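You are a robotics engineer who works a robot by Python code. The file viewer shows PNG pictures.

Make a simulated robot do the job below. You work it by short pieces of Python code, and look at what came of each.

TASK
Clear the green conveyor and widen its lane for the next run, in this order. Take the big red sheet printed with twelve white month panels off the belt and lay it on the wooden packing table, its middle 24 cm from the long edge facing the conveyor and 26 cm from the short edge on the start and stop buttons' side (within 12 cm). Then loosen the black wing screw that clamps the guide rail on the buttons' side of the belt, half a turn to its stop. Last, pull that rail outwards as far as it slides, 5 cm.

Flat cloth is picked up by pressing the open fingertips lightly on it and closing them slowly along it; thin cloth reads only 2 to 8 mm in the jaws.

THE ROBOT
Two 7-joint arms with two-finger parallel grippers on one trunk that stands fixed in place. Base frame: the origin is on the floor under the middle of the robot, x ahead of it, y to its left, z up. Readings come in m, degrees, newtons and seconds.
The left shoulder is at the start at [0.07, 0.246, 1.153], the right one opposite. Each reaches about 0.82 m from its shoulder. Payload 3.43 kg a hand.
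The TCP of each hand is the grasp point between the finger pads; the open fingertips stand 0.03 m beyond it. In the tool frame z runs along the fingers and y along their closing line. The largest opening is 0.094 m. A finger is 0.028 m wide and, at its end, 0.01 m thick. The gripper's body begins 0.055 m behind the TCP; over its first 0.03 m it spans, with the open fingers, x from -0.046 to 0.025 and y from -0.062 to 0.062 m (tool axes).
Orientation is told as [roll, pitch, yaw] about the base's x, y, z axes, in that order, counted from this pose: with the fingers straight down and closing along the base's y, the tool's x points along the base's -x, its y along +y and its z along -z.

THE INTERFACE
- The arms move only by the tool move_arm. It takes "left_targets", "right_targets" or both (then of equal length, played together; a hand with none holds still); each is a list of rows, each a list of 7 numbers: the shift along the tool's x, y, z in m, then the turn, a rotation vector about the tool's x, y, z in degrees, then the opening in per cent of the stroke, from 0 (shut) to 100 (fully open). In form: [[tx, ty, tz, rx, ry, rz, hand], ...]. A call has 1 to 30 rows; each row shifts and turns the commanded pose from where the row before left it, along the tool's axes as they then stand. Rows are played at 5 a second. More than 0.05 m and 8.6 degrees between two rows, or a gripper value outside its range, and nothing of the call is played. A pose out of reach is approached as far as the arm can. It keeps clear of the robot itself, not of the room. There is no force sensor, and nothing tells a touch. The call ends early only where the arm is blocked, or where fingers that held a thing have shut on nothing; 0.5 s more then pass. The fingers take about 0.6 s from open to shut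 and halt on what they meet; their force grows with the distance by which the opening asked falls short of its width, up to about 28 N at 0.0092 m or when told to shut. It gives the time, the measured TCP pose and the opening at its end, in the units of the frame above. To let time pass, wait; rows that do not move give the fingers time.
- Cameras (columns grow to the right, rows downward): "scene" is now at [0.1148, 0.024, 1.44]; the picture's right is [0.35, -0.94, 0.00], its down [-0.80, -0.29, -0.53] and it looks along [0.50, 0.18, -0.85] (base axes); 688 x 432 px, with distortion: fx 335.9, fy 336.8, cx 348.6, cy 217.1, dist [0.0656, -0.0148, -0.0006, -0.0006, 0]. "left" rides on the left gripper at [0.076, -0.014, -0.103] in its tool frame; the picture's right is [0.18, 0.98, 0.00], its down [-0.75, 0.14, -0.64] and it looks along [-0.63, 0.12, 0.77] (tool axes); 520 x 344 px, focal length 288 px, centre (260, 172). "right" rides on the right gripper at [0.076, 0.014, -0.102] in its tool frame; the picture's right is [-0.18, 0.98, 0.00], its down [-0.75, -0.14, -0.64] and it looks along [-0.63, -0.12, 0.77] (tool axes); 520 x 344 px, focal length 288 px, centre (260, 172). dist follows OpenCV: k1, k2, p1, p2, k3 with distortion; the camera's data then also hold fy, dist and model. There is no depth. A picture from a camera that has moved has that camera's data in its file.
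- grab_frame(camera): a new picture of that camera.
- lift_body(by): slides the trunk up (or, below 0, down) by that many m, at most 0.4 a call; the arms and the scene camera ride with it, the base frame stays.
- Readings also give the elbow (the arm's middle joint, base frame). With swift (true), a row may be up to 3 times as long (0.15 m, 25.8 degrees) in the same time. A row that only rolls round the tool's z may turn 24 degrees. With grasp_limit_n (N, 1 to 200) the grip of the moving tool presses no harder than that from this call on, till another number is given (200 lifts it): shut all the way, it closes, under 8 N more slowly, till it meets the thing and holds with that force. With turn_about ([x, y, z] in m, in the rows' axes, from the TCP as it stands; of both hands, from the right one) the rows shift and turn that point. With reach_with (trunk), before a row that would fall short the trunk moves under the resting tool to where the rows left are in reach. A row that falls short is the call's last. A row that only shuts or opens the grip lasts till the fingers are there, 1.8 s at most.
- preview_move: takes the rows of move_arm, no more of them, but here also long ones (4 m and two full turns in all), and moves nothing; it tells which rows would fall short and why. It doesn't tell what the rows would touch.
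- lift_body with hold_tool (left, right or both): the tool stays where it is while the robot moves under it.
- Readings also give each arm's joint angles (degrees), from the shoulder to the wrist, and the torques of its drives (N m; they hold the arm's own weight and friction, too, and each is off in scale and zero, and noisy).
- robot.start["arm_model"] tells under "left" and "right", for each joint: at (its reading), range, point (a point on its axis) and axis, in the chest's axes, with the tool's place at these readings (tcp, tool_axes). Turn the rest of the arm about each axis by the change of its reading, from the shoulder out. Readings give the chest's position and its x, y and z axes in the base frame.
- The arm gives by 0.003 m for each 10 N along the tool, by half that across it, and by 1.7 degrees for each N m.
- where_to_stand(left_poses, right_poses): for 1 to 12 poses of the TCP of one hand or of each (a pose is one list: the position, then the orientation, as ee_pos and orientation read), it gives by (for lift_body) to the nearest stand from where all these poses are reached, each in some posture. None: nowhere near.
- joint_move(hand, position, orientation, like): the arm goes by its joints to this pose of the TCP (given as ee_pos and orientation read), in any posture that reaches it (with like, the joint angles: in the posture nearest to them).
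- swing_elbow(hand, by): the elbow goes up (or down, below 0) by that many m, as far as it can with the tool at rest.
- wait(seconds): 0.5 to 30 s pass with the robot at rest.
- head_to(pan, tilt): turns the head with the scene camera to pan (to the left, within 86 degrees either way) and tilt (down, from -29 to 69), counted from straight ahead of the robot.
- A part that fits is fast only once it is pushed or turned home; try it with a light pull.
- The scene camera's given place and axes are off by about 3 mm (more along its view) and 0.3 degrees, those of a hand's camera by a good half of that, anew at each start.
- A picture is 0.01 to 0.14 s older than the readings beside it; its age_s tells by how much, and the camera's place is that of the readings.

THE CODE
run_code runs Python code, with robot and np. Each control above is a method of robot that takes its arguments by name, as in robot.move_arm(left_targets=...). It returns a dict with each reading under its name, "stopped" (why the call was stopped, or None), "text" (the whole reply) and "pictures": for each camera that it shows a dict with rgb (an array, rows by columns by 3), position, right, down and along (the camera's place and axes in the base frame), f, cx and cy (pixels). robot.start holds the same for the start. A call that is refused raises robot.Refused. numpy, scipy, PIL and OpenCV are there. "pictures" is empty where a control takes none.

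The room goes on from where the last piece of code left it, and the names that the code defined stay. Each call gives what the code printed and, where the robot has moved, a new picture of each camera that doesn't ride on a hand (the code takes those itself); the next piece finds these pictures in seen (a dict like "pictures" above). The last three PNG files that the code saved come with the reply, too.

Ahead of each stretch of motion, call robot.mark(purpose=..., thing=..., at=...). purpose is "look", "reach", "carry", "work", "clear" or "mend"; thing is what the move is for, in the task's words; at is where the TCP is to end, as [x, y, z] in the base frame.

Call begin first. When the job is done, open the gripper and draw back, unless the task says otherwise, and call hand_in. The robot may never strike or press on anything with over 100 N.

Request:
begin()

```text
The code runs in /workdir/runs/start0.
time: 0.0
left_ee_pos: [0.4742, 0.3474, 1.1591]
left_orientation: [0.0, -0.2, -0.1]
left_grip_width: 0.0941
left_joint angles: [167.1, -1.2, -16.9, 97.0, 29.5, -84.2, 6.3]
left_joint torques: [10.22, -3.61, -1.22, -7.41, -0.08, -0.11, -0.03]
left_elbow: [0.1649, 0.2477, 1.4302]
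right_ee_pos: [0.471, -0.1246, 1.2197]
right_orientation: [0.1, 0.0, 0.0]
right_grip_width: 0.0939
right_joint angles: [162.6, 12.2, 32.6, 88.0, 11.7, -100.6, 62.6]
right_joint torques: [15.2, 2.03, 2.11, -9.76, 0.33, 0.02, -0.01]
right_elbow: [0.1799, -0.2907, 1.4179]
trunk travel left (down, up): [-0.733, 0.107]
chest position: [0.0003, 0.0001, 1.1527]
chest axes: [[1.0, -0.0004, -0.0001], [0.0004, 1.0, 0.0], [0.0001, 0.0, 1.0]]
head pan, tilt: [20.3, 58.0]
at 0 s; pictures: scene
```

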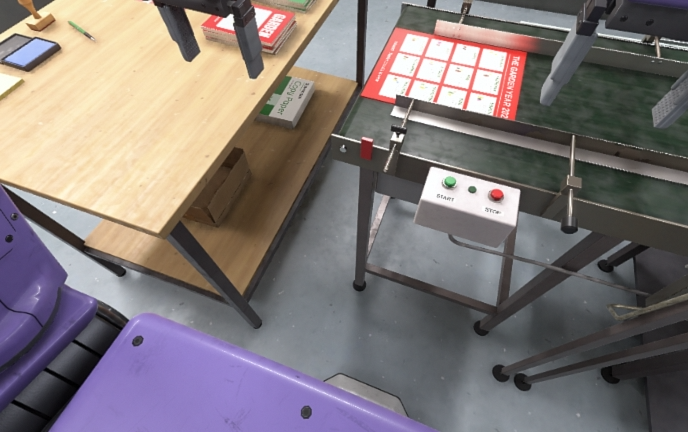

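```python
from PIL import Image
import json
print(robot.start.keys())
print(robot.start['text'])
print(robot.start['arm_model'])
P={}
for c in ['scene','left','right']:
    r=robot.grab_frame(camera=c)
    p=r['pictures'][c]; P[c]=p
    print(c,{k:v for k,v in p.items() if k!='rgb'})
    im=Image.fromarray(p['rgb']); im.resize((im.width*2,im.height*2),Image.LANCZOS).save(f'{c}0.png')
```

```text
dict_keys(['stopped', 'text', 'time', 'left_ee_pos', 'left_orientation', 'left_grip_width', 'left_joint angles', 'left_joint torques', 'left_elbow', 'right_ee_pos', 'right_orientation', 'right_grip_width', 'right_joint angles', 'right_joint torques', 'right_elbow', 'trunk travel left (down, up)', 'chest position', 'chest axes', 'head pan, tilt', 'pictures', 'arm_model'])
time: 0.0
left_ee_pos: [0.4742, 0.3474, 1.1591]
left_orientation: [0.0, -0.2, -0.1]
left_grip_width: 0.0941
left_joint angles: [167.1, -1.2, -16.9, 97.0, 29.5, -84.2, 6.3]
left_joint torques: [10.22, -3.61, -1.22, -7.41, -0.08, -0.11, -0.03]
left_elbow: [0.1649, 0.2477, 1.4302]
right_ee_pos: [0.471, -0.1246, 1.2197]
right_orientation: [0.1, 0.0, 0.0]
right_grip_width: 0.0939
right_joint angles: [162.6, 12.2, 32.6, 88.0, 11.7, -100.6, 62.6]
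right_joint torques: [15.2, 2.03, 2.11, -9.76, 0.33, 0.02, -0.01]
right_elbow: [0.1799, -0.2907, 1.4179]
trunk travel left (down, up): [-0.733, 0.107]
chest position: [0.0003, 0.0001, 1.1527]
chest axes: [[1.0, -0.0004, -0.0001], [0.0004, 1.0, 0.0], [0.0001, 0.0, 1.0]]
head pan, tilt: [20.3, 58.0]
{'left': {'at': [167.08, -1.2, -16.94, 97.02, 29.46, -84.16, 6.28], 'range': [[-66.0, 170.0], [-23.0, 147.0], [-147.0, 147.0], [2.0, 144.0], [-164.0, 164.0], [-164.0, 164.0], [-172.0, 172.0]], 'point': [[0.0699, 0.177, 0.0001], [0.0699, 0.2462, 0.0001], [0.0893, 0.2444, 0.0847], [0.1622, 0.2488, 0.2761], [0.2685, 0.2805, 0.2692], [0.473, 0.3468, 0.1952], [0.4731, 0.3468, 0.1402]], 'axis': [[0.0, -1.0, 0.0], [-0.9747, 0.0, 0.2235], [-0.2234, 0.021, -0.9745], [-0.2796, 0.9564, 0.0847], [-0.8995, -0.2917, 0.3254], [-0.0961, -0.8607, 0.4999], [-0.0012, -0.0002, 1.0]], 'slides': [False, False, False, False, False, False, False], 'tcp': [0.4733, 0.3468, 0.0052], 'tool_axes': [[-1.0, 0.0009, -0.0012], [0.0009, 1.0, 0.0002], [0.0012, 0.0002, -1.0]]}, 'right': {'at': [162.57, 12.16, 32.62, 87.99, 11.69, -100.61, 62.55], 'range': [[-66.0, 170.0], [-23.0, 147.0], [-147.0, 147.0], [2.0, 144.0], [-164.0, 164.0], [-164.0, 164.0], [-172.0, 172.0]], 'point': [[0.0699, -0.1771, 0.0001], [0.0699, -0.2463, 0.0001], [0.0953, -0.2646, 0.0811], [0.1795, -0.2917, 0.2658], [0.278, -0.2429, 0.2818], [0.4707, -0.1248, 0.2565], [0.4707, -0.1248, 0.2015]], 'axis': [[0.0, -1.0, 0.0], [0.9541, 0.0, -0.2995], [0.2928, -0.2107, 0.9327], [-0.4611, 0.8234, 0.3307], [0.8474, 0.5192, -0.1111], [0.7687, -0.3984, -0.5004], [0.0004, 0.0014, -1.0]], 'slides': [False, False, False, False, False, False, False], 'tcp': [0.4708, -0.1246, 0.0665], 'tool_axes': [[-1.0, -0.0001, -0.0004], [-0.0001, 1.0, 0.0014], [0.0004, 0.0014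, -1.0]]}}
scene {'position': array([0.1148, 0.024 , 1.44  ]), 'right': array([ 0.3469, -0.9379,  0.    ]), 'down': array([-0.7951, -0.2941, -0.5303]), 'along': array([ 0.4974,  0.184 , -0.8478]), 'f': 335.9, 'cx': 348.6, 'cy': 217.1, 'fy': 336.8, 'dist': array([ 0.0656, -0.0148, -0.0006, -0.0006,  0.    ]), 'model': 'radial', 'age_s': 0.036}
left {'position': array([0.3976, 0.3334, 1.2613]), 'right': array([-0.1821,  0.9833, -0.0011]), 'down': array([0.753 , 0.1402, 0.643 ]), 'along': array([ 0.6324,  0.1162, -0.7659]), 'f': 288.3, 'cx': 260.0, 'cy': 172.0, 'age_s': 0.016}
right {'position': array([ 0.3961, -0.1113,  1.322 ]), 'right': array([0.1866, 0.9824, 0.0012]), 'down': array([ 0.7533, -0.1438,  0.6418]), 'along': array([ 0.6306, -0.1188, -0.7669]), 'f': 288.3, 'cx': 260.0, 'cy': 172.0, 'age_s': 0.018}
at 0 s; pictures: scene0.png, left0.png, right0.png
```

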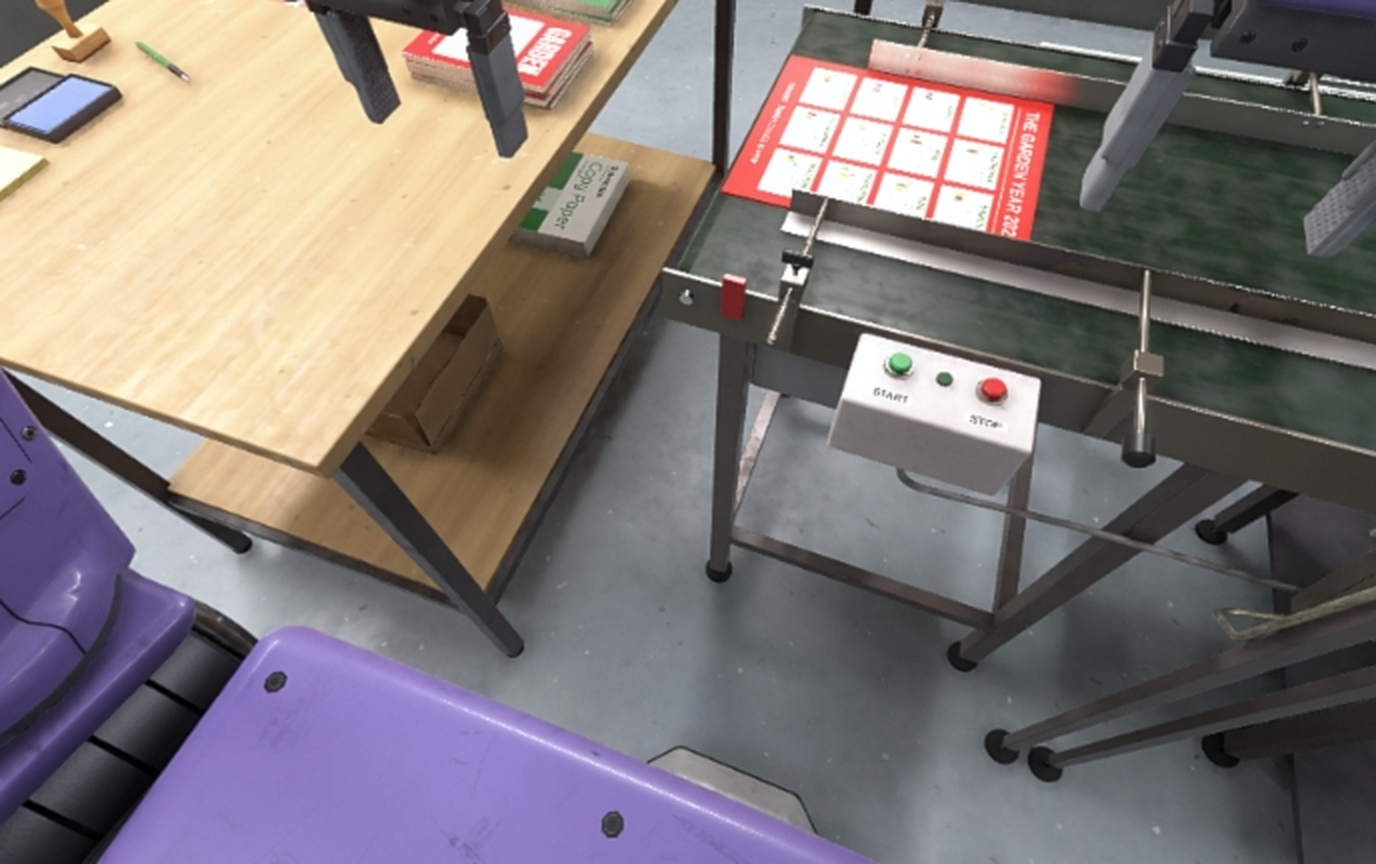

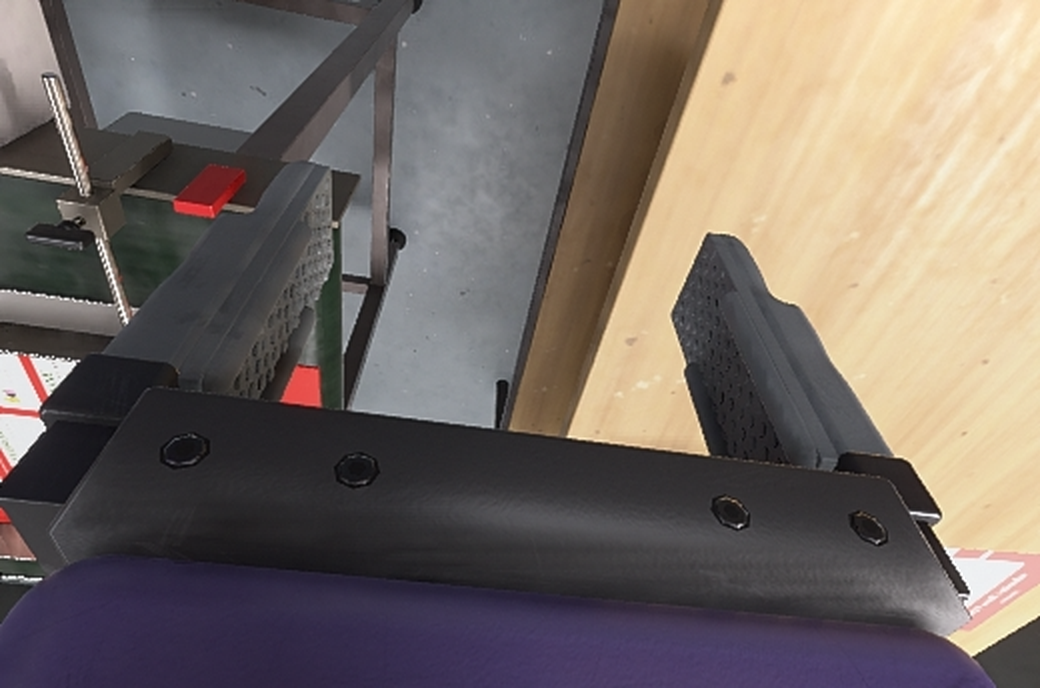

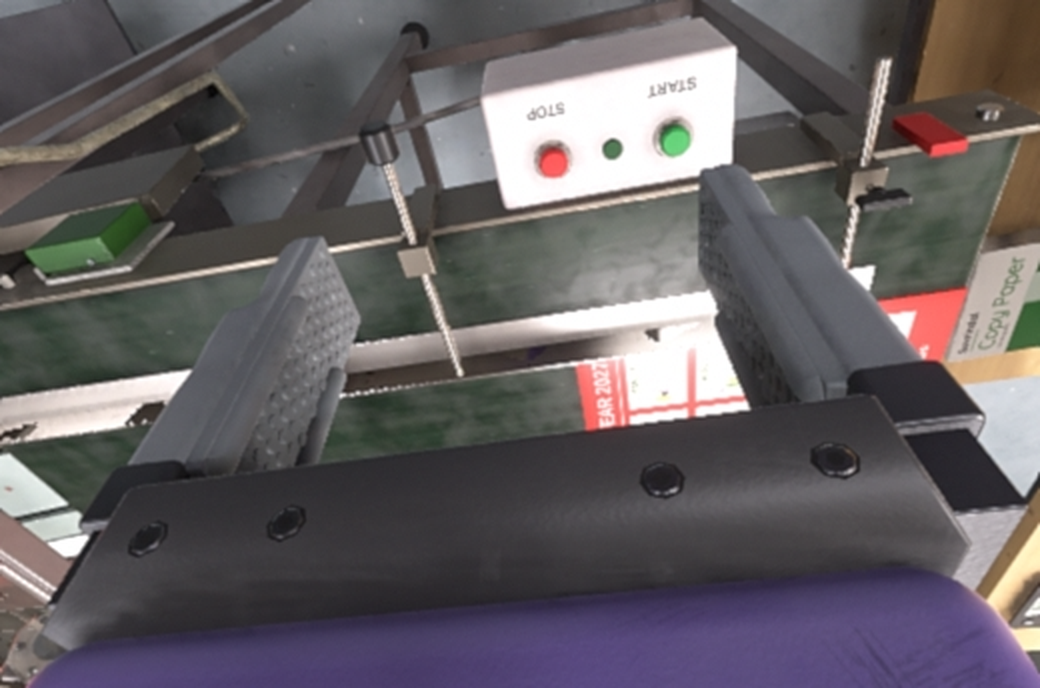

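```python
import cv2
from scipy.spatial.transform import Rotation as Rot
np.set_printoptions(precision=4,suppress=True)
def ray(p,u,v):
    if 'dist' in p:
        K=np.array([[p['f'],0,p['cx']],[0,p['fy'],p['cy']],[0,0,1]])
        x,y=cv2.undistortPoints(np.array([[[u,v]]],float),K,np.array(p['dist'],float))[0,0]
    else: x,y=(u-p['cx'])/p['f'],(v-p['cy'])/p['f']
    d=x*np.array(p['right'])+y*np.array(p['down'])+np.array(p['along'])
    return np.array(p['position']),d/np.linalg.norm(d)
def onz(p,u,v,z):
    o,d=ray(p,u,v); return o+d*(z-o[2])/d[2]
def proj(p,X):
    X=np.array(X,float)-p['position']; c=np.array([X@p['right'],X@p['down'],X@p['along']])
    K=np.array([[p['f'],0,p['cx']],[0,p.get('fy',p['f']),p['cy']],[0,0,1]])
    return cv2.projectPoints(c.reshape(1,1,3),np.zeros(3),np.zeros(3),K,np.array(p.get('dist',np.zeros(5)),float))[0].ravel()
def tri(*obs):
    A=np.zeros((3,3));b=np.zeros(3);R=[]
    for p,u,v in obs:
        o,d=ray(p,u,v);M=np.eye(3)-np.outer(d,d);A+=M;b+=M@o;R.append((o,M))
    X=np.linalg.solve(A,b)
    return X,[round(float(np.linalg.norm(M@(X-o))),4) for o,M in R]
from PIL import ImageDraw
def crop(p,box,s,name,grid=10,pts=None):
    im=Image.fromarray(p['rgb']).crop(box); im=im.resize((im.width*s,im.height*s),Image.BICUBIC)
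    d=ImageDraw.Draw(im)
    for u in range((box[0]//grid+1)*grid,box[2],grid):
        x=(u+.5-box[0])*s; d.line([(x,0),(x,7)],fill='yellow'); d.text((x+2,7),str(u),fill='yellow')
    for v in range((box[1]//grid+1)*grid,box[3],grid):
        y=(v+.5-box[1])*s; d.line([(0,y),(7,y)],fill='yellow'); d.text((9,y-4),str(v),fill='yellow')
    if pts is not None:
        for X in pts:
            u,v=proj(p,X); x=(u+.5-box[0])*s;y=(v+.5-box[1])*s
            d.ellipse([x-2,y-2,x+2,y+2],outline='cyan')
    im.save(name)
crop(P['scene'],(320,0,560,190),5,'a.png')
crop(P['left'],(0,20,200,220),5,'b.png')
crop(P['right'],(340,10,520,200),5,'c.png')
```

```text
at 0 s; pictures: a.png, b.png, c.png
```

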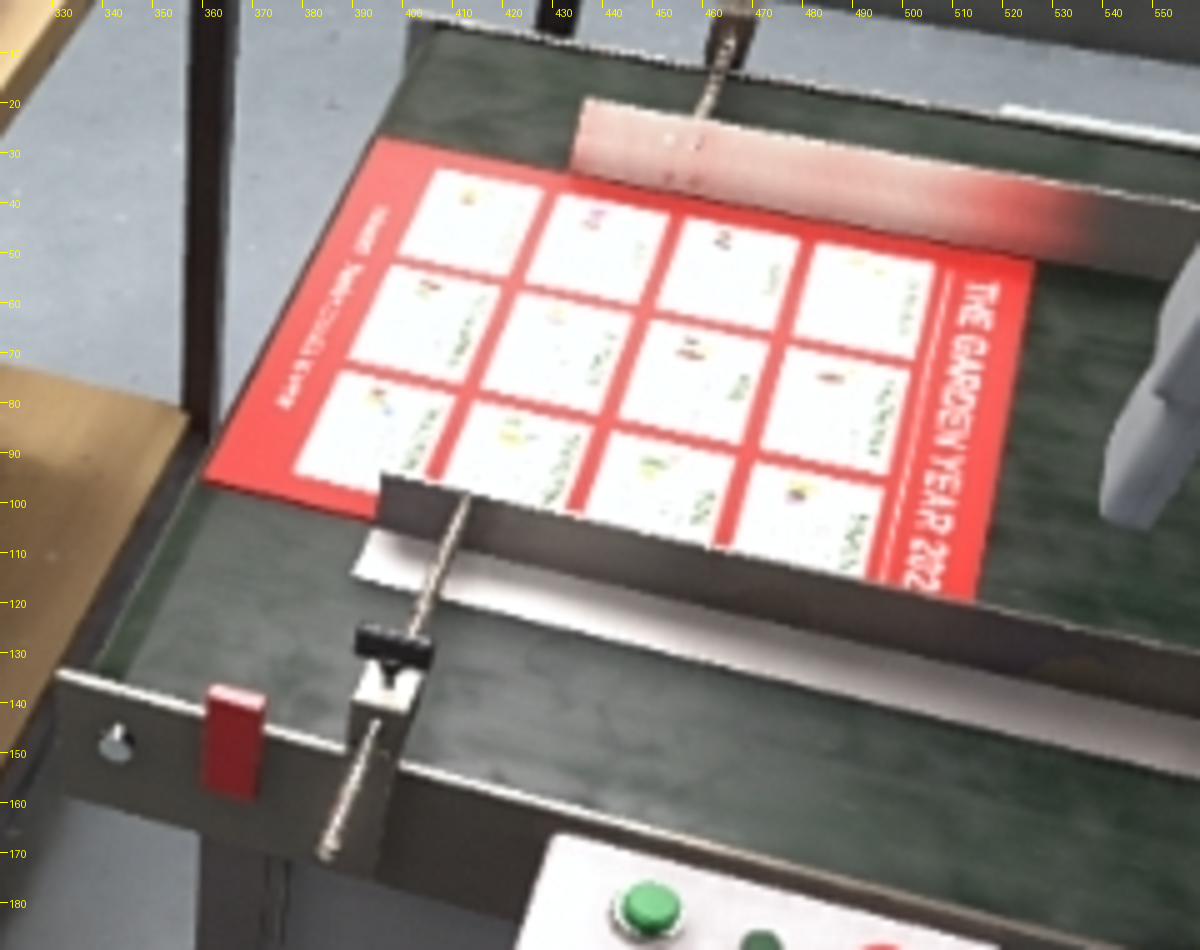

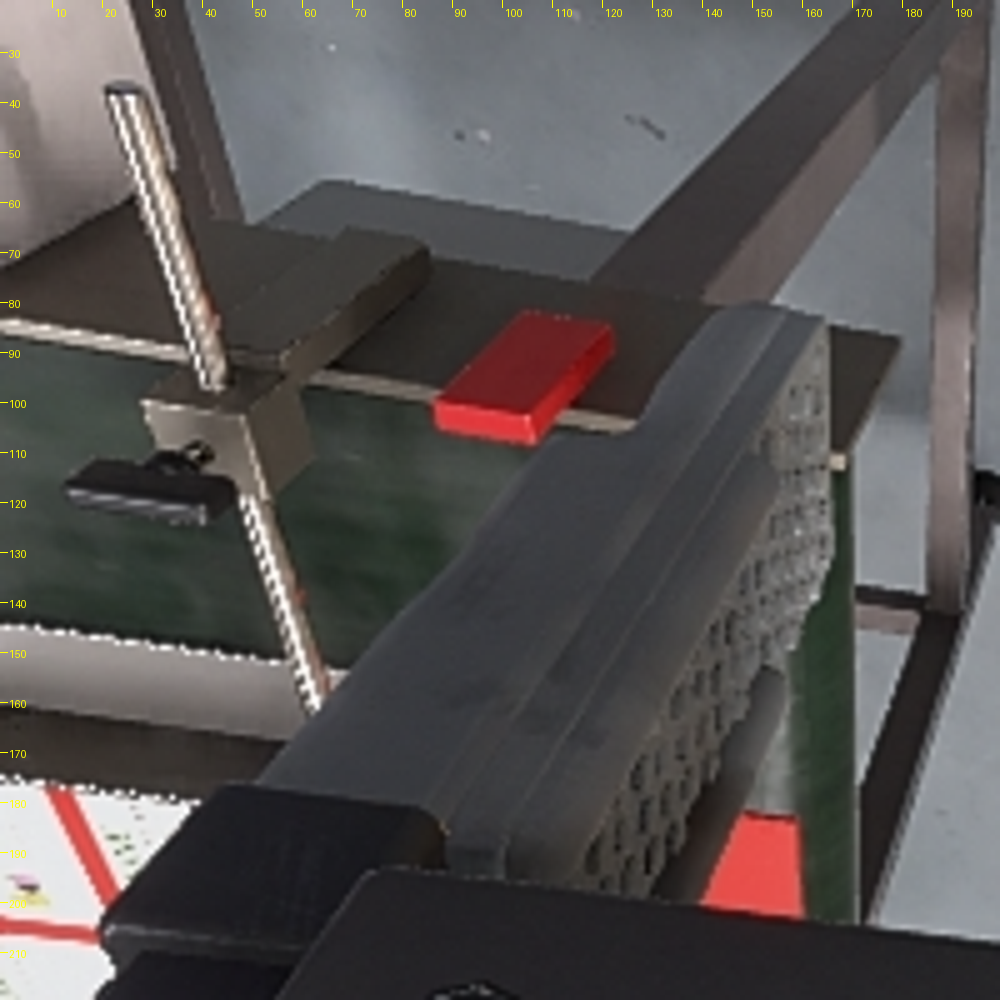

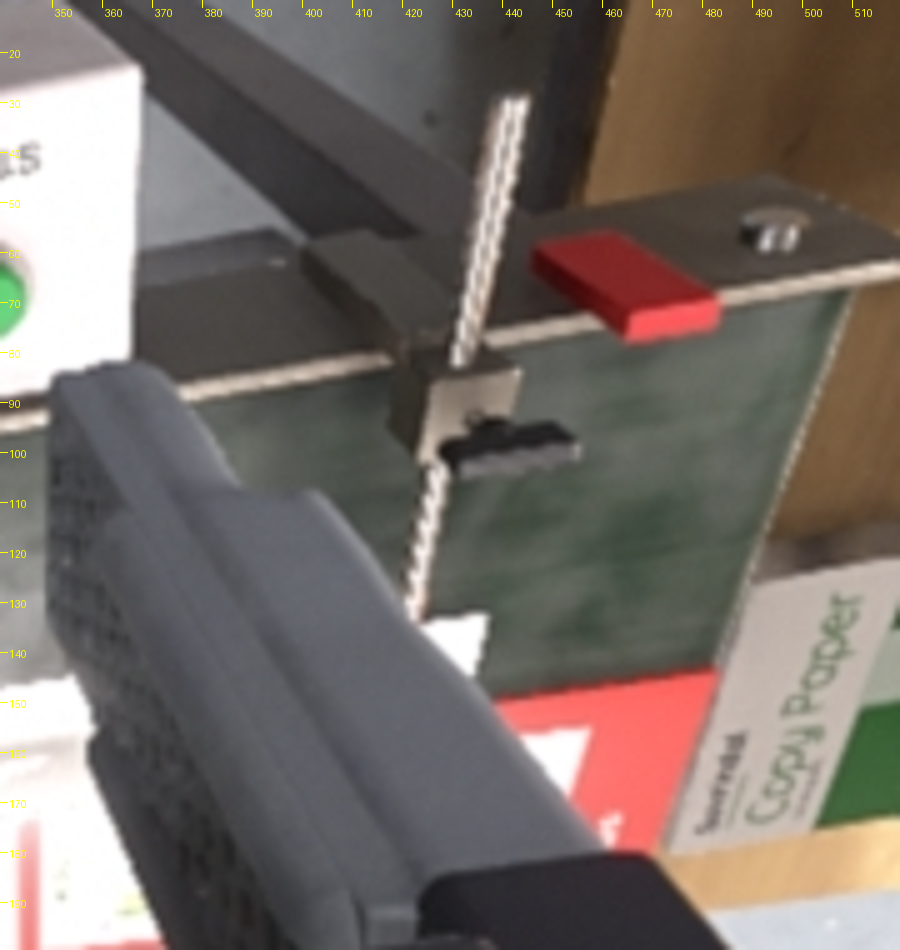

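```python
S,L,Rr=P['scene'],P['left'],P['right']
print('sheet corner',tri((S,360,95),(L,159.3,182.5),(Rr,482.5,143)))
print('red tab top +y,-x',tri((S,360.7,138.3),(L,106,102.5),(Rr,483.3,70.5)))
print('red tab top -y,-x',tri((S,372,141),(L,86.5,100),(Rr,464.5,73)))
print('rod end',tri((S,384.7,170),(L,24,37.5),(Rr,442,29)))
print('wing top +y',tri((S,391,125.5),(L,40.3,123),(Rr,455.5,99.5)))
print('wing top -y',tri((S,406,128.5),(L,12.7,118.5),(Rr,431,103.5)))
print('block top -x+y',tri((S,390,139.5),(L,49,102.5),(Rr,443.3,83)))
print('block top -x-y',tri((S,401.5,142),(L,28.3,99.8),(Rr,425.5,85.5)))
print('flange corner',tri((S,390,114.3),(Rr,436.8,132.5)))
print('green',tri((S,449.8,180.5),(Rr,338,70)))
print('red',tri((S,497,194),(Rr,276.5,81)))
print('knob',tri((S,569,224.5),(Rr,189.5,72.5)))
print('block2',tri((S,574,181.5),(Rr,207.5,130.5)))
print('rod2 at rail',tri((S,573.5,136),(Rr,230,187)))
crop(S,(480,100,688,260),5,'a.png')
crop(Rr,(130,30,330,220),5,'b.png')
crop(S,(0,0,350,260),4,'c.png',20)
```

```text
sheet corner (array([0.7528, 0.2265, 0.9027]), [0.0096, 0.0043, 0.0061])
red tab top +y,-x (array([0.6013, 0.1723, 0.9257]), [0.0078, 0.0035, 0.0056])
red tab top -y,-x (array([0.6017, 0.1481, 0.9253]), [0.008, 0.0028, 0.0061])
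rod end (array([0.5327, 0.1004, 0.9323]), [0.0065, 0.0021, 0.0053])
wing top +y (array([0.6134, 0.1156, 0.9704]), [0.0062, 0.0019, 0.0048])
wing top -y (array([0.6139, 0.0855, 0.9703]), [0.0071, 0.0024, 0.0054])
block top -x+y (array([0.6029, 0.1119, 0.9418]), [0.0072, 0.0022, 0.0056])
block top -x-y (array([0.603 , 0.0885, 0.9422]), [0.0074, 0.0017, 0.0062])
flange corner (array([0.7202, 0.1438, 0.8997]), [0.0067, 0.0067])
green (array([ 0.5723, -0.0241,  0.9084]), [0.0056, 0.0056])
red (array([ 0.57  , -0.1143,  0.9106]), [0.005, 0.005])
knob (array([ 0.5229, -0.2268,  0.9399]), [0.0041, 0.0041])
block2 (array([ 0.6058, -0.2248,  0.9556]), [0.0048, 0.0048])
rod2 at rail (array([ 0.7299, -0.2236,  0.9484]), [0.0048, 0.0048])
at 0 s; pictures: a.png, b.png, c.png
```

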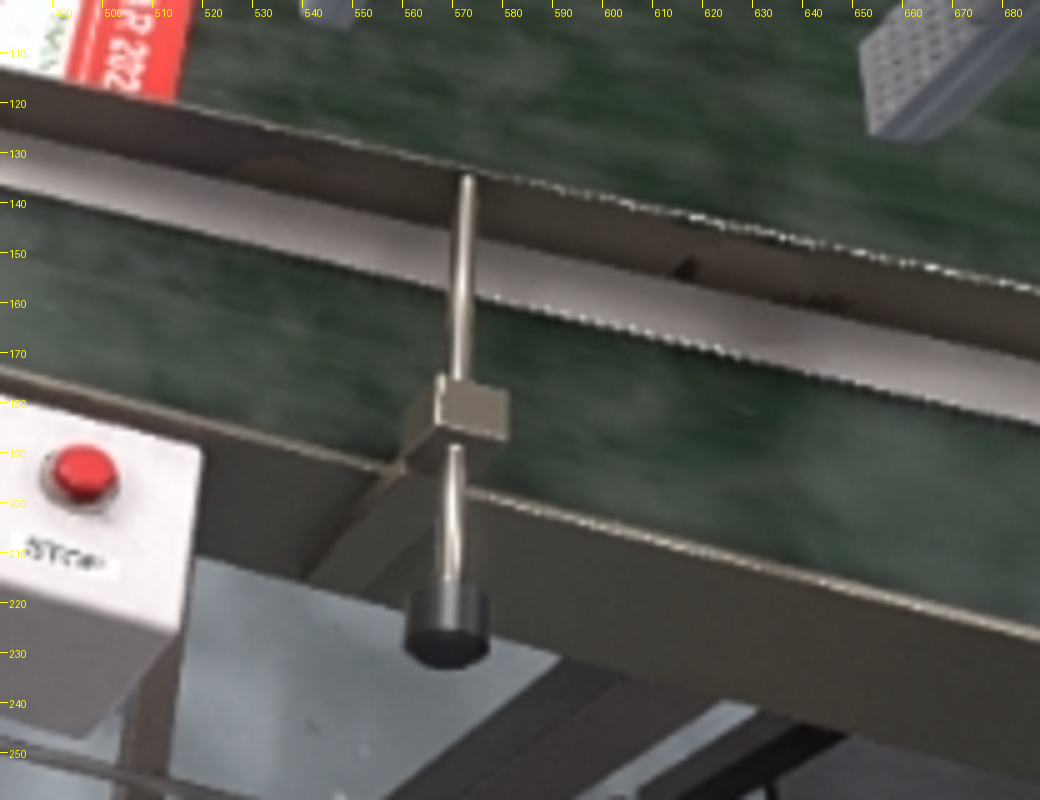

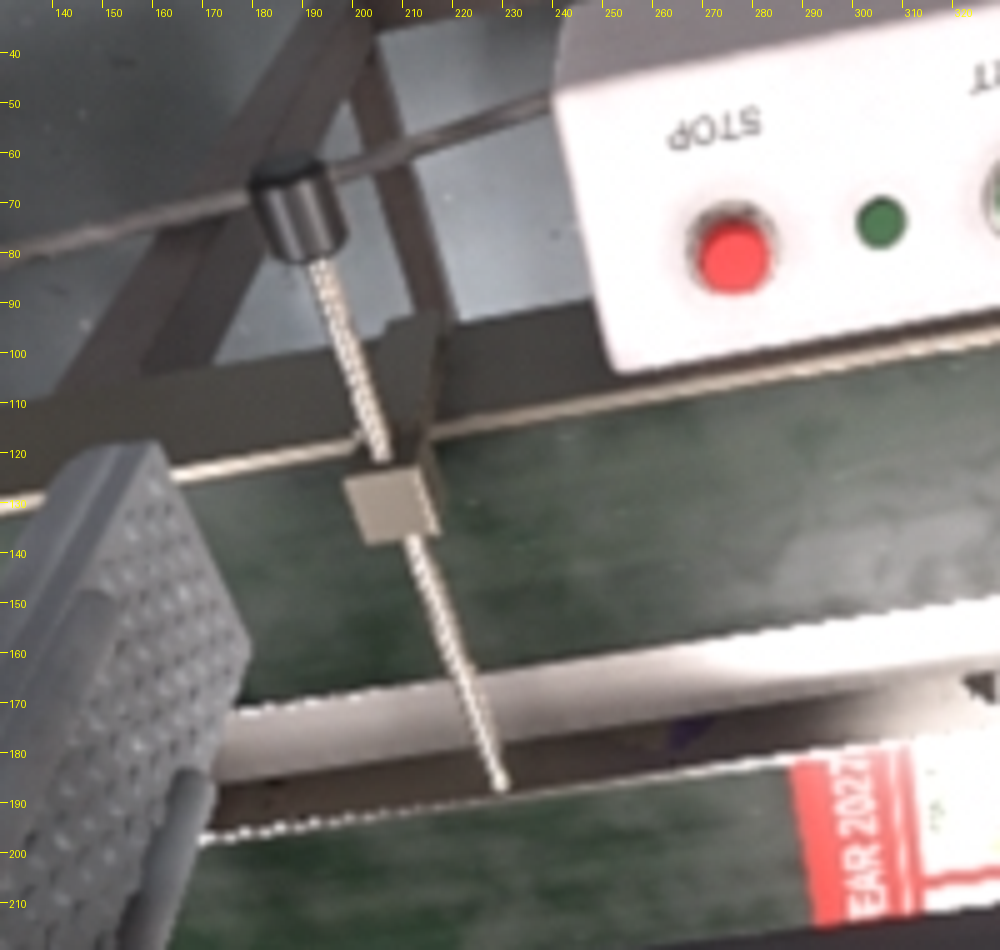

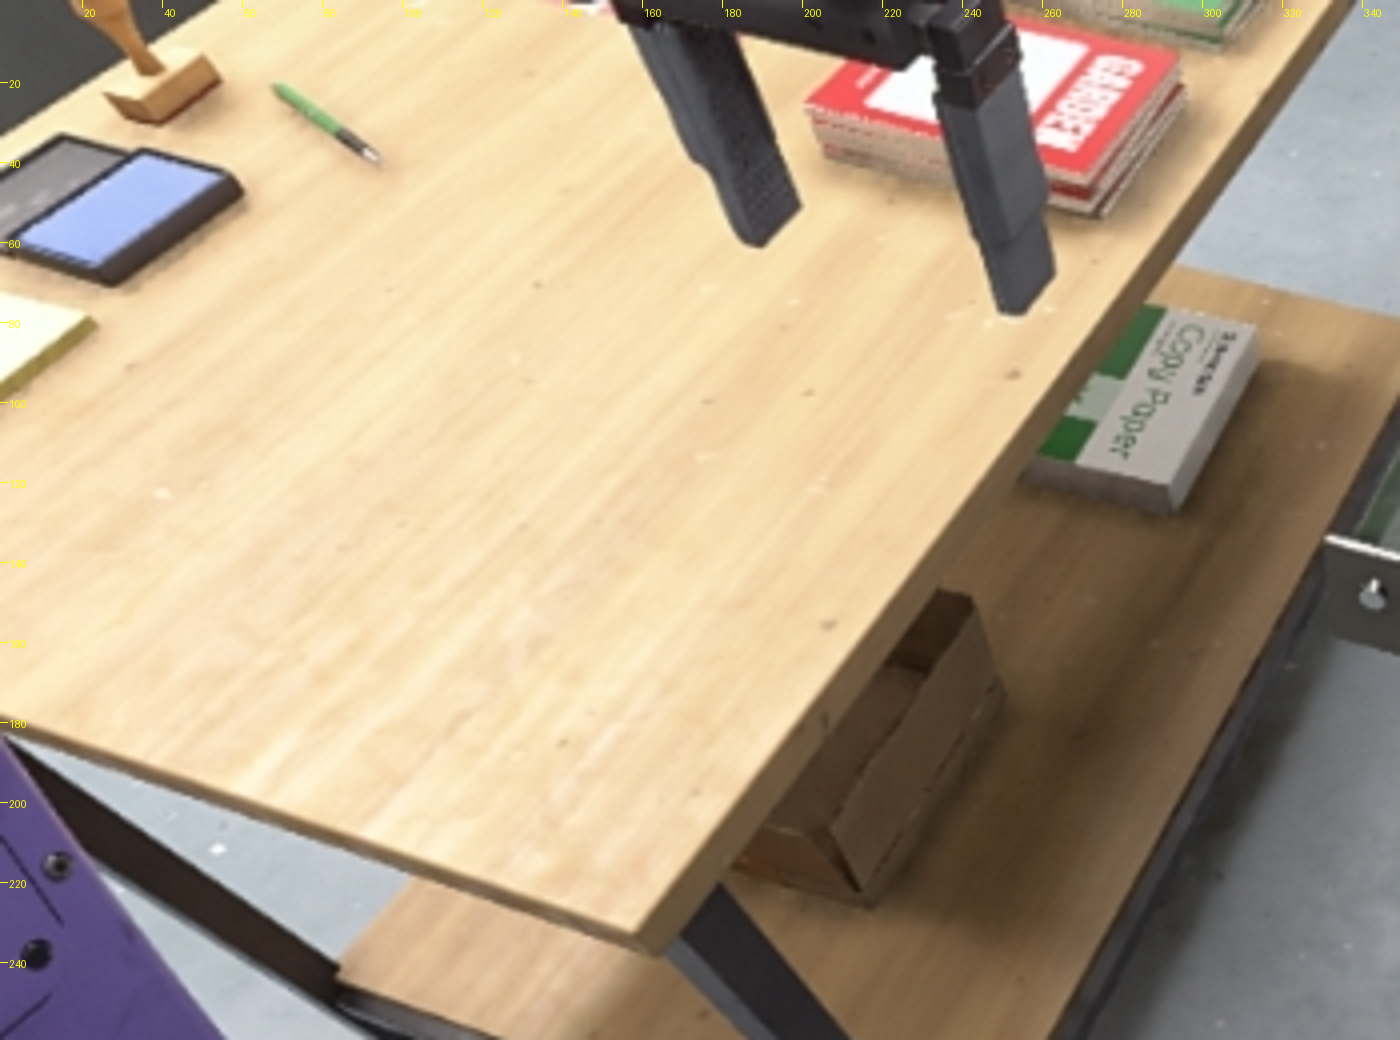

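```python
from scipy.optimize import least_squares
obs={
'sheet':{'S':(360,95),'L':(159.3,182.5),'R':(482.5,143)},
'tab1':{'S':(360.7,138.3),'L':(106,102.5),'R':(483.3,70.5)},
'tab2':{'S':(372,141),'L':(86.5,100),'R':(464.5,73)},
'rod':{'S':(384.7,170),'L':(24,37.5),'R':(442,29)},
'w1':{'S':(391,125.5),'L':(40.3,123),'R':(455.5,99.5)},
'w2':{'S':(406,128.5),'L':(12.7,118.5),'R':(431,103.5)},
'b1':{'S':(390,139.5),'L':(49,102.5),'R':(443.3,83)},
'b2':{'S':(401.5,142),'L':(28.3,99.8),'R':(425.5,85.5)},
'fl':{'S':(390,114.3),'R':(436.8,132.5)},
'green':{'S':(449.8,180.5),'R':(338,70)},
'red':{'S':(496.8,193.7),'R':(276.5,81.3)},
'knob':{'S':(569,224),'R':(189,71)},
'blk2':{'S':(574.3,181),'R':(207.7,130.5)},
'rod2':{'S':(573.3,135.5),'R':(230,187)},
'lamp':{'S':(472,189.3),'R':(305.7,74)},
'knot1':{'S':(206.5,155.5),'L':(364,39)},
'knot2':{'S':(252.7,93),'L':(315,170.5)},
}
for k,o in obs.items():
    if 'L' in o and 'R' in o: print(k,tri((L,*o['L']),(Rr,*o['R'])))
def adj(p,x):
    q=dict(p);R=Rot.from_rotvec(x[3:]).as_matrix()
    q['position']=p['position']+x[:3]
    for k in['right','down','along']: q[k]=R@p[k]
    return q
def bundle(cams,obs,sig):
    ck=list(cams);pk=list(obs)
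    x0=np.r_[np.zeros(6*len(ck)),np.concatenate([tri(*[(cams[c],*uv) for c,uv in obs[k].items()])[0] for k in pk])]
    def f(x):
        cs={c:adj(cams[c],x[6*i:6*i+6]) for i,c in enumerate(ck)};r=[]
        for i,c in enumerate(ck): r+=list(x[6*i:6*i+3]/sig[c][0])+list(x[6*i+3:6*i+6]/np.radians(sig[c][1]))
        for j,k in enumerate(pk):
            X=x[6*len(ck)+3*j:][:3]
            for c,uv in obs[k].items(): r+=list((proj(cs[c],X)-uv)/0.5)
        return np.array(r)
    s=least_squares(f,x0);x=s.x
    print('cost',s.cost,len(s.fun))
    for i,c in enumerate(ck): print(c,x[6*i:6*i+3],np.degrees(x[6*i+3:6*i+6]))
    return {c:adj(cams[c],x[6*i:6*i+6]) for i,c in enumerate(ck)},{k:x[6*len(ck)+3*j:][:3] for j,k in enumerate(pk)}
C,X=bundle({'S':S,'L':L,'R':Rr},obs,{'S':(.003,.3),'L':(.0018,.2),'R':(.0018,.2)})
for k in X: print(k,X[k])
crop(L,(260,0,460,230),5,'a.png')
```

```text
sheet (array([0.7543, 0.224 , 0.8959]), [0.0003, 0.0003])
tab1 (array([0.6018, 0.1691, 0.9201]), [0.0008, 0.0008])
tab2 (array([0.6021, 0.1448, 0.9194]), [0.0001, 0.0001])
rod (array([0.5324, 0.097 , 0.9275]), [0.0, 0.0])
w1 (array([0.6138, 0.1123, 0.9669]), [0.0003, 0.0003])
w2 (array([0.6142, 0.0818, 0.9659]), [0.0001, 0.0001])
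b1 (array([0.6031, 0.1087, 0.9367]), [0.0005, 0.0005])
b2 (array([0.603 , 0.0853, 0.9368]), [0.0012, 0.0012])
cost 14.987334387588707 102
S [-0.0003 -0.0025 -0.0022] [-0.3744  0.4441 -0.1696]
L [ 0.      0.0004 -0.    ] [ 0.0669 -0.1121 -0.0444]
R [0.0001 0.0005 0.0008] [ 0.0961 -0.0338  0.0632]
sheet [0.7536 0.225  0.8985]
tab1 [0.6016 0.1704 0.9216]
tab2 [0.602  0.1462 0.9211]
rod [0.5326 0.0984 0.9285]
w1 [0.6136 0.1136 0.9676]
w2 [0.6141 0.0832 0.967 ]
b1 [0.6032 0.1101 0.938 ]
b2 [0.6033 0.0866 0.9382]
fl [0.7123 0.1381 0.9029]
green [ 0.5708 -0.0268  0.9049]
red [ 0.5719 -0.1176  0.9024]
knob [ 0.523 -0.232  0.932]
blk2 [ 0.6128 -0.2323  0.9421]
rod2 [ 0.7421 -0.2315  0.9329]
lamp [ 0.5716 -0.0728  0.8959]
knot1 [0.4782 0.4817 0.8757]
knot2 [0.6975 0.4871 0.8739]
at 0 s; pictures: a.png
```

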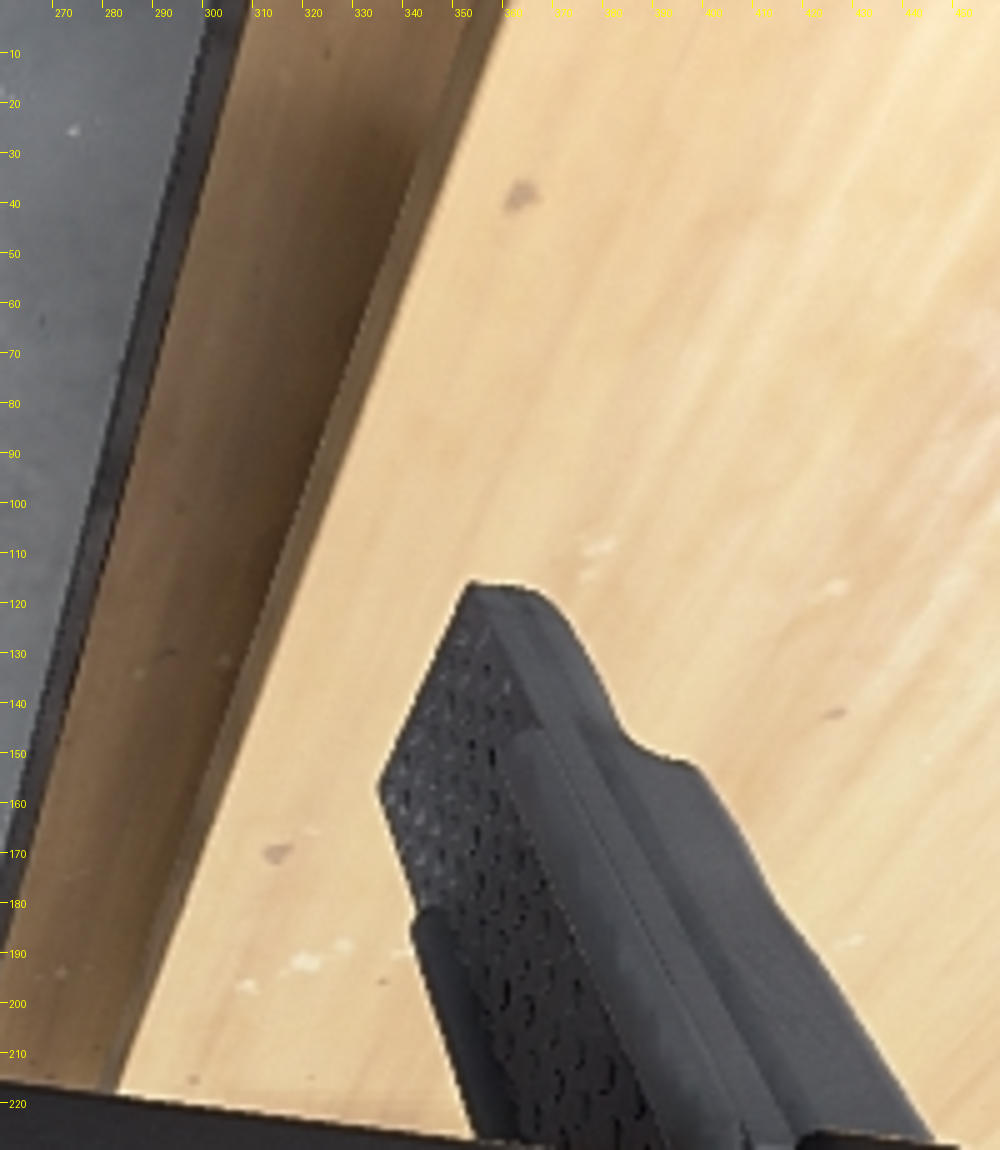

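```python
Sc=C['S']
for n,uv in dict(nl=(360,95),fl=(395.3,27),fr=(526.5,52),r=(514.5,119.5),farrail_bot=(433.5,34),belt_far=(406,5),belt_near=(338,134),belt_near2=(345,135)).items(): print(n,onz(Sc,*uv,0.899))
for z in (0.93,0.935,0.94,0.945): print(z,onz(Sc,395.8,94.3,z),onz(Sc,436.3,19.5,z),onz(C['R'],230,189.5,z),onz(C['L'],20,178,z))
for n,uv in dict(corner=(158,233),e1=(0,178),e2=(334,0),stack1=(273,54),stack2=(205,38),stack3=(296,27),pen=(95,40),pen2=(68,21),ink=(60,48),ink2=(28,71),note=(24,81),note2=(0,98),faredge=(0,33),stamp=(55,20)).items(): print(n,onz(Sc,*uv,0.875))
def ortho(p,z,x0,x1,y0,y1,s,name):
    xs=np.arange(x1,x0,-1/s);ys=np.arange(y1,y0,-1/s)
    G=np.stack(np.meshgrid(xs,ys,indexing='ij'),-1);G=np.concatenate([G,np.full(G.shape[:2]+(1,),z)],-1)-p['position']
    c=G@np.array([p['right'],p['down'],p['along']]).T
    x=c[...,0]/c[...,2];y=c[...,1]/c[...,2];k=p.get('dist',np.zeros(5));r2=x*x+y*y
    f=1+k[0]*r2+k[1]*r2*r2
    xd=x*f+2*k[2]*x*y+k[3]*(r2+2*x*x);yd=y*f+k[2]*(r2+2*y*y)+2*k[3]*x*y
    u=xd*p['f']+p['cx'];v=yd*p.get('fy',p['f'])+p['cy'];u[(r2>3)|(c[...,2]<=0)]=-10
    im=Image.fromarray(cv2.remap(p['rgb'],u.astype('f4'),v.astype('f4'),cv2.INTER_CUBIC));d=ImageDraw.Draw(im)
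    st=.1 if s<2000 else .02
    for xx in np.arange(np.ceil(x0/st)*st,x1,st): d.line([(0,(x1-xx)*s),(10,(x1-xx)*s)],fill='cyan');d.text((12,(x1-xx)*s-5),f'{xx:.2f}',fill='cyan')
    for yy in np.arange(np.ceil(y0/st)*st,y1,st): d.line([((y1-yy)*s,0),((y1-yy)*s,10)],fill='cyan');d.text(((y1-yy)*s-10,12),f'{yy:.2f}',fill='cyan')
    im.save(name)
ortho(Sc,0.899,0.2,1.25,-0.4,1.1,900,'a.png')
```

```text
nl [0.7548 0.2252 0.899 ]
fl [1.0522 0.2243 0.899 ]
fr [ 1.0534 -0.1271  0.899 ]
r [ 0.7934 -0.1275  0.899 ]
farrail_bot [1.0552 0.1168 0.899 ]
belt_far [1.1692 0.2258 0.899 ]
belt_near [0.6179 0.2289 0.899 ]
belt_near2 [0.6205 0.2134 0.899 ]
0.93 [0.7479 0.1384 0.93  ] [1.0674 0.1193 0.93  ] [ 0.751  -0.2337  0.93  ] [0.7508 0.0253 0.93  ]
0.935 [0.7417 0.1372 0.935 ] [1.058  0.1183 0.935 ] [ 0.7465 -0.2322  0.935 ] [0.7455 0.03   0.935 ]
0.94 [0.7354 0.1361 0.94  ] [1.0486 0.1173 0.94  ] [ 0.742  -0.2306  0.94  ] [0.7402 0.0346 0.94  ]
0.945 [0.7292 0.1349 0.945 ] [1.0392 0.1164 0.945 ] [ 0.7374 -0.229   0.945 ] [0.7348 0.0393 0.945 ]
corner [0.2827 0.4605 0.875 ]
e1 [0.2834 0.8214 0.875 ]
e2 [1.1659 0.4531 0.875 ]
stack1 [0.8546 0.5096 0.875 ]
stack2 [0.8489 0.7156 0.875 ]
stack3 [0.9923 0.5038 0.875 ]
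pen [0.7275 0.9758 0.875 ]
pen2 [0.7713 1.1016 0.875 ]
ink [0.6646 1.0312 0.875 ]
ink2 [0.5612 1.0311 0.875 ]
note [0.5284 1.0104 0.875 ]
note2 [0.4619 1.0114 0.875 ]
faredge [0.6576 1.2173 0.875 ]
stamp [0.7614 1.1362 0.875 ]
at 0 s; pictures: a.png
```

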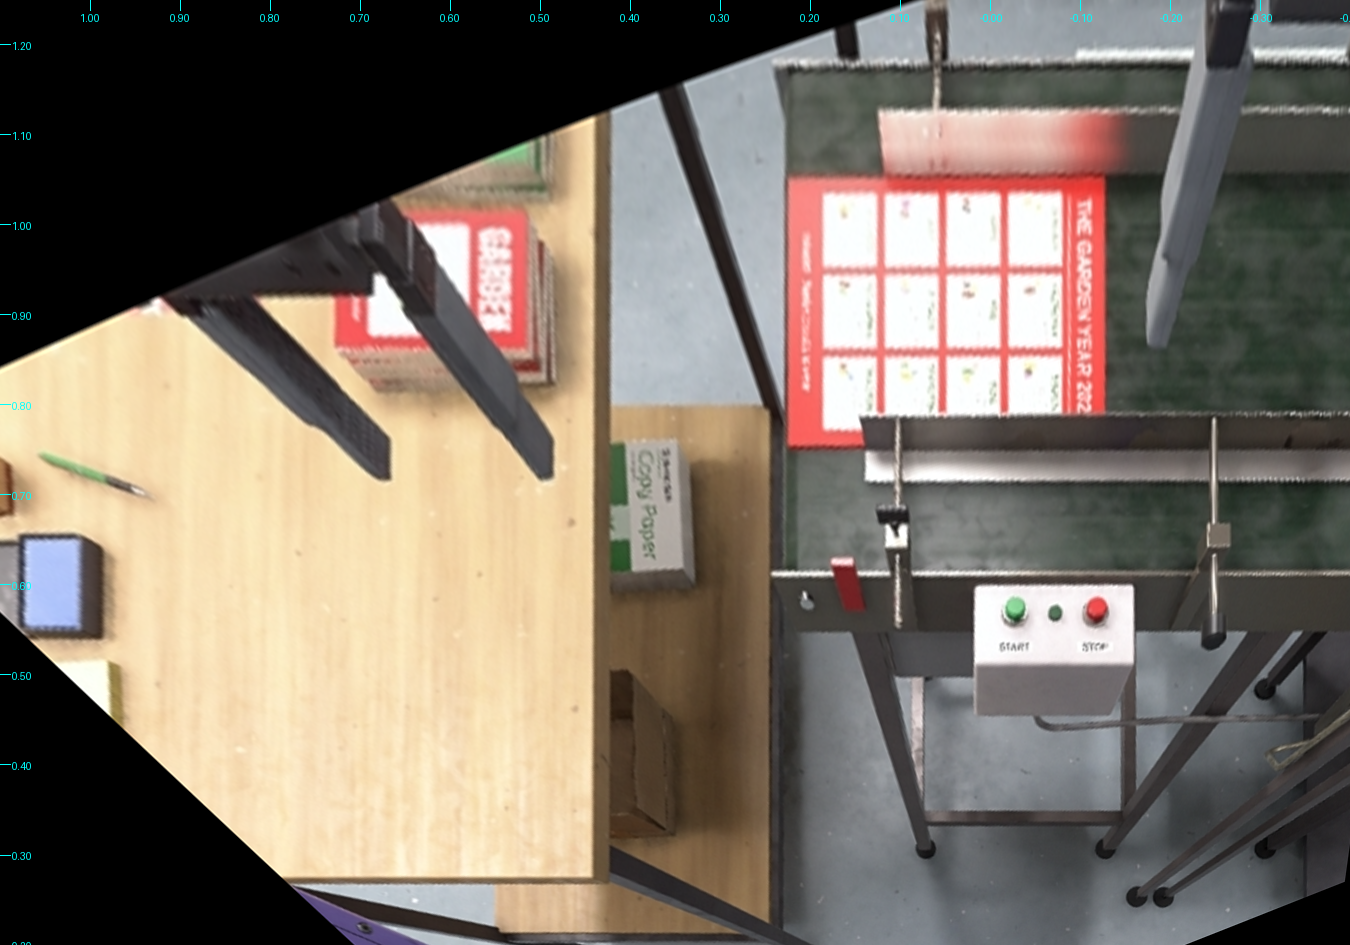

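```python
def axes(p): return np.array([p['right'],p['down'],p['along']]).T
CORR={}
for n,k in (('scene','S'),('left','L'),('right','R')):
    A=axes(P[n]);CORR[n]=(np.linalg.inv(A)@(C[k]['position']-P[n]['position']),np.linalg.inv(A)@axes(C[k]))
def fix(p,n):
    A=axes(p);q=dict(p);q['raw']=p;q['position']=p['position']+A@CORR[n][0];B=A@CORR[n][1]
    q['right'],q['down'],q['along']=B.T;return q
def grab(n,name=None,s=2):
    global last
    last=robot.grab_frame(camera=n);p=fix(last['pictures'][n],n)
    if name:
        im=Image.fromarray(p['rgb']); im.resize((im.width*s,im.height*s),Image.LANCZOS).save(name)
    return p
robot.mark(purpose='look',thing='big red sheet and packing table',at=[0.474,0.347,1.159])
r=robot.head_to(pan=22,tilt=42);print(r['text'])
S1=grab('scene','a.png')
print('axle',tri((Sc,343,148),(C['R'],494.5,55)))
```

```text
time: 1.2
left_ee_pos: [0.474, 0.3476, 1.1591]
left_orientation: [0.0, -0.2, 0.0]
left_grip_width: 0.0941
left_joint angles: [167.1, -1.2, -16.9, 97.0, 29.5, -84.2, 6.3]
left_joint torques: [10.24, -3.63, -1.2, -7.5, -0.09, -0.1, -0.02]
left_elbow: [0.1626, 0.2502, 1.4298]
right_ee_pos: [0.4711, -0.1244, 1.2197]
right_orientation: [0.1, 0.0, 0.0]
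right_grip_width: 0.0939
right_joint angles: [162.6, 12.2, 32.6, 88.0, 11.7, -100.6, 62.6]
right_joint torques: [15.13, 2.06, 2.1, -9.76, 0.33, 0.0, -0.01]
right_elbow: [0.1799, -0.2907, 1.4179]
trunk travel left (down, up): [-0.733, 0.107]
chest position: [0.0003, 0.0, 1.1527]
chest axes: [[1.0, 0.0001, -0.0001], [-0.0001, 1.0, 0.0], [0.0001, 0.0, 1.0]]
head pan, tilt: [22.0, 41.9]
axle (array([0.6039, 0.2123, 0.8756]), [0.0002, 0.0002])
at 1 s; pictures: scene, a.png
```

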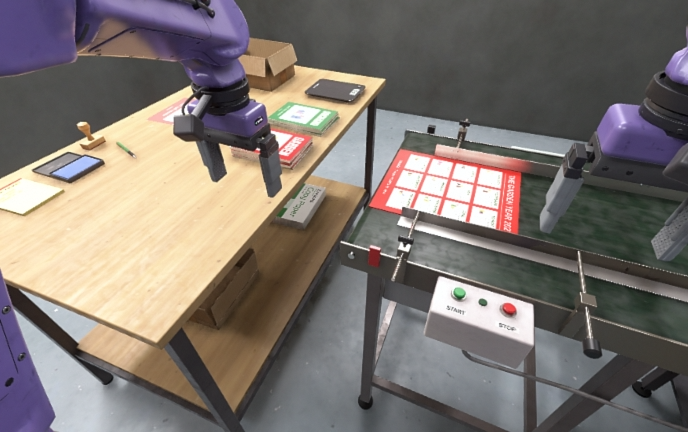

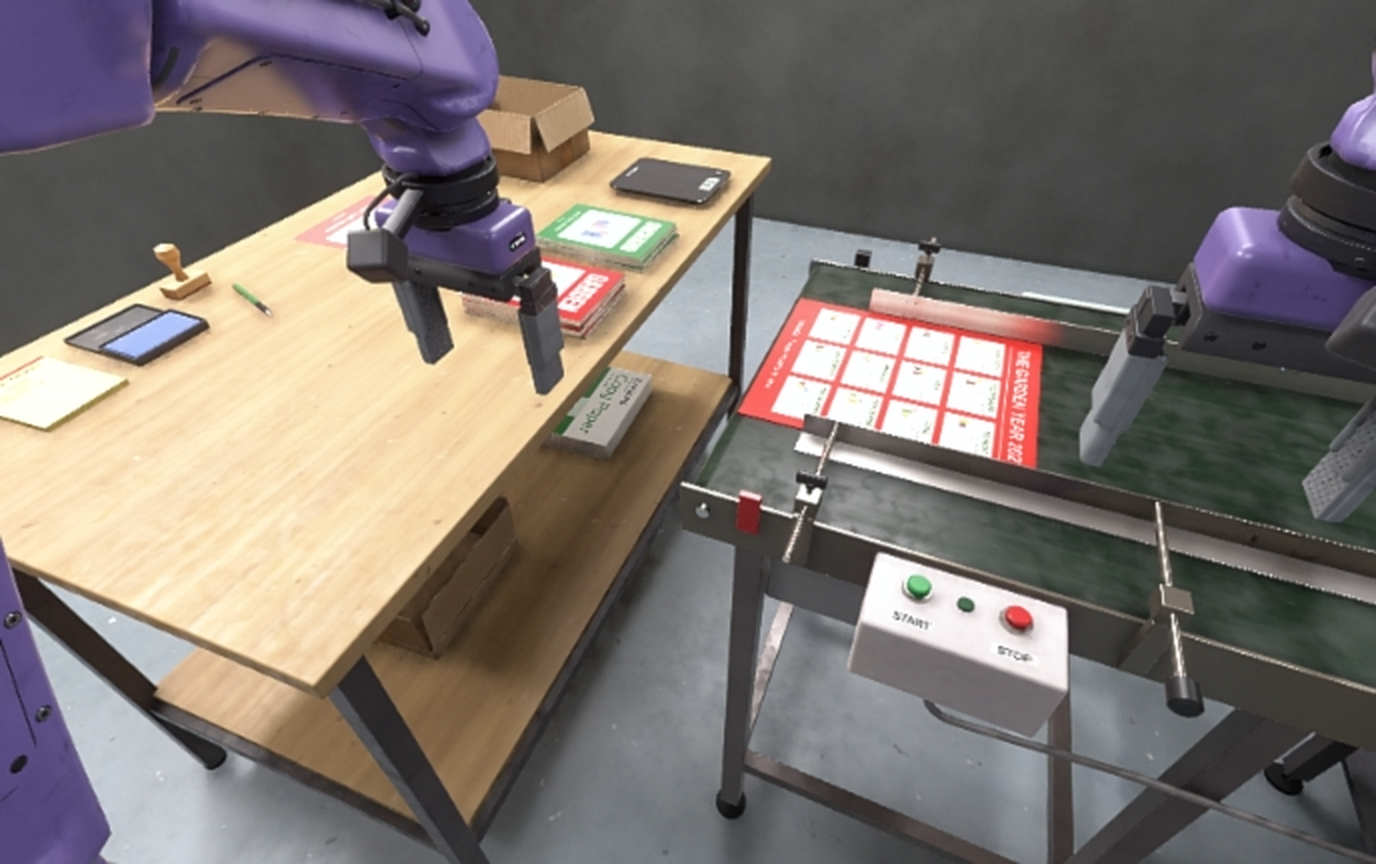

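```python
from scipy.spatial.transform import Slerp
from scipy.interpolate import PchipInterpolator
R0=np.diag([-1.,1,-1])
def RM(o): return Rot.from_euler('xyz',o,degrees=True).as_matrix()@R0
def eul(R): return Rot.from_matrix(R@R0).as_euler('xyz',degrees=True)
CMD={h:[np.array(last[h+'_ee_pos']),RM(last[h+'_orientation']),100.] for h in('left','right')}
def torows(h,poses,start=None):
    p,R,g=start or CMD[h];rows=[]
    for q,Q,gg in poses:
        rows.append([float(v) for v in np.r_[R.T@(q-p),np.degrees(Rot.from_matrix(R.T@Q).as_rotvec()),np.clip(gg,0,100)]]);p,R=q,Q
    return rows
def path(h,wps,step=0.03,ang=6,n=None,start=None,ease=True):
    # smooth path through waypoints (pos, rpy, grip)
    p,R,g=start or CMD[h]
    ps=[p]+[np.array(w[0],float) for w in wps];Rs=[R]+[RM(w[1]) if np.ndim(w[1])==1 else w[1] for w in wps];gs=[g]+[w[2] for w in wps]
    d=[max(np.linalg.norm(ps[i+1]-ps[i])/step,np.degrees(Rot.from_matrix(Rs[i].T@Rs[i+1]).magnitude())/ang,1e-3) for i in range(len(wps))]
    t=np.r_[0,np.cumsum(d)];n=n or max(1,int(np.ceil(t[-1]*(1.15 if ease else 1))))
    u=np.arange(1,n+1)/n
    if ease: u=0.55*u+0.45*(3*u**2-2*u**3)
    tt=np.clip(u*t[-1],0,t[-1])
    f=PchipInterpolator(t,np.array(ps));sl=Slerp(t,Rot.from_matrix(np.array(Rs)))
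    return [(f(x),sl(x).as_matrix(),float(np.interp(x,t,gs))) for x in tt]
def show(r,h):
    print('t',r['time'],'stopped',r['stopped'],'| pos',r[h+'_ee_pos'],'ori',r[h+'_orientation'],'w',r[h+'_grip_width'],'| cmd',CMD[h][0])
    print('   q',r[h+'_joint angles'],'tau',r[h+'_joint torques'],'elbow',r[h+'_elbow'],'chest z',r['chest position'][2])
def play(h,poses,**kw):
    r=robot.move_arm(**{h+'_targets':torows(h,poses)},**kw);CMD[h]=list(poses[-1]);show(r,h)
    extra=[l for l in r['text'].split('\n') if not l.startswith(('time','left_','right_','trunk travel','chest','head pan'))]
    if extra: print(extra)
    return r
def prev(h,poses): return robot.preview_move(**{h+'_targets':torows(h,poses)})['text']
def tcp_for(contact,o):
    R=RM(o);return np.array(contact)-R@np.array([0.014,0,0.03])
for th,cx in ((25,.775),(30,.775),(30,.785),(35,.785),(35,.80),(40,.80),(45,.82),(45,.835)):
    o=[0,-th,0];t=tcp_for([cx,.155,.899],o)
    print(th,cx,t,prev('left',path('left',[(t+[-0.02,0,.08],o,100),(t,o,100)])))
    print('  ',robot.where_to_stand(left_poses=[[*map(float,t),*o]])['text'])
```

```text
Traceback (most recent call last):
  File "code7", line 6, in <module>
    CMD={h:[np.array(last[h+'_ee_pos']),RM(last[h+'_orientation']),100.] for h in('left','right')}
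                     ~~~~^^^^^^^^^^^^^
KeyError: 'left_ee_pos'
at 1 s; pictures: none, as the robot has not moved
```

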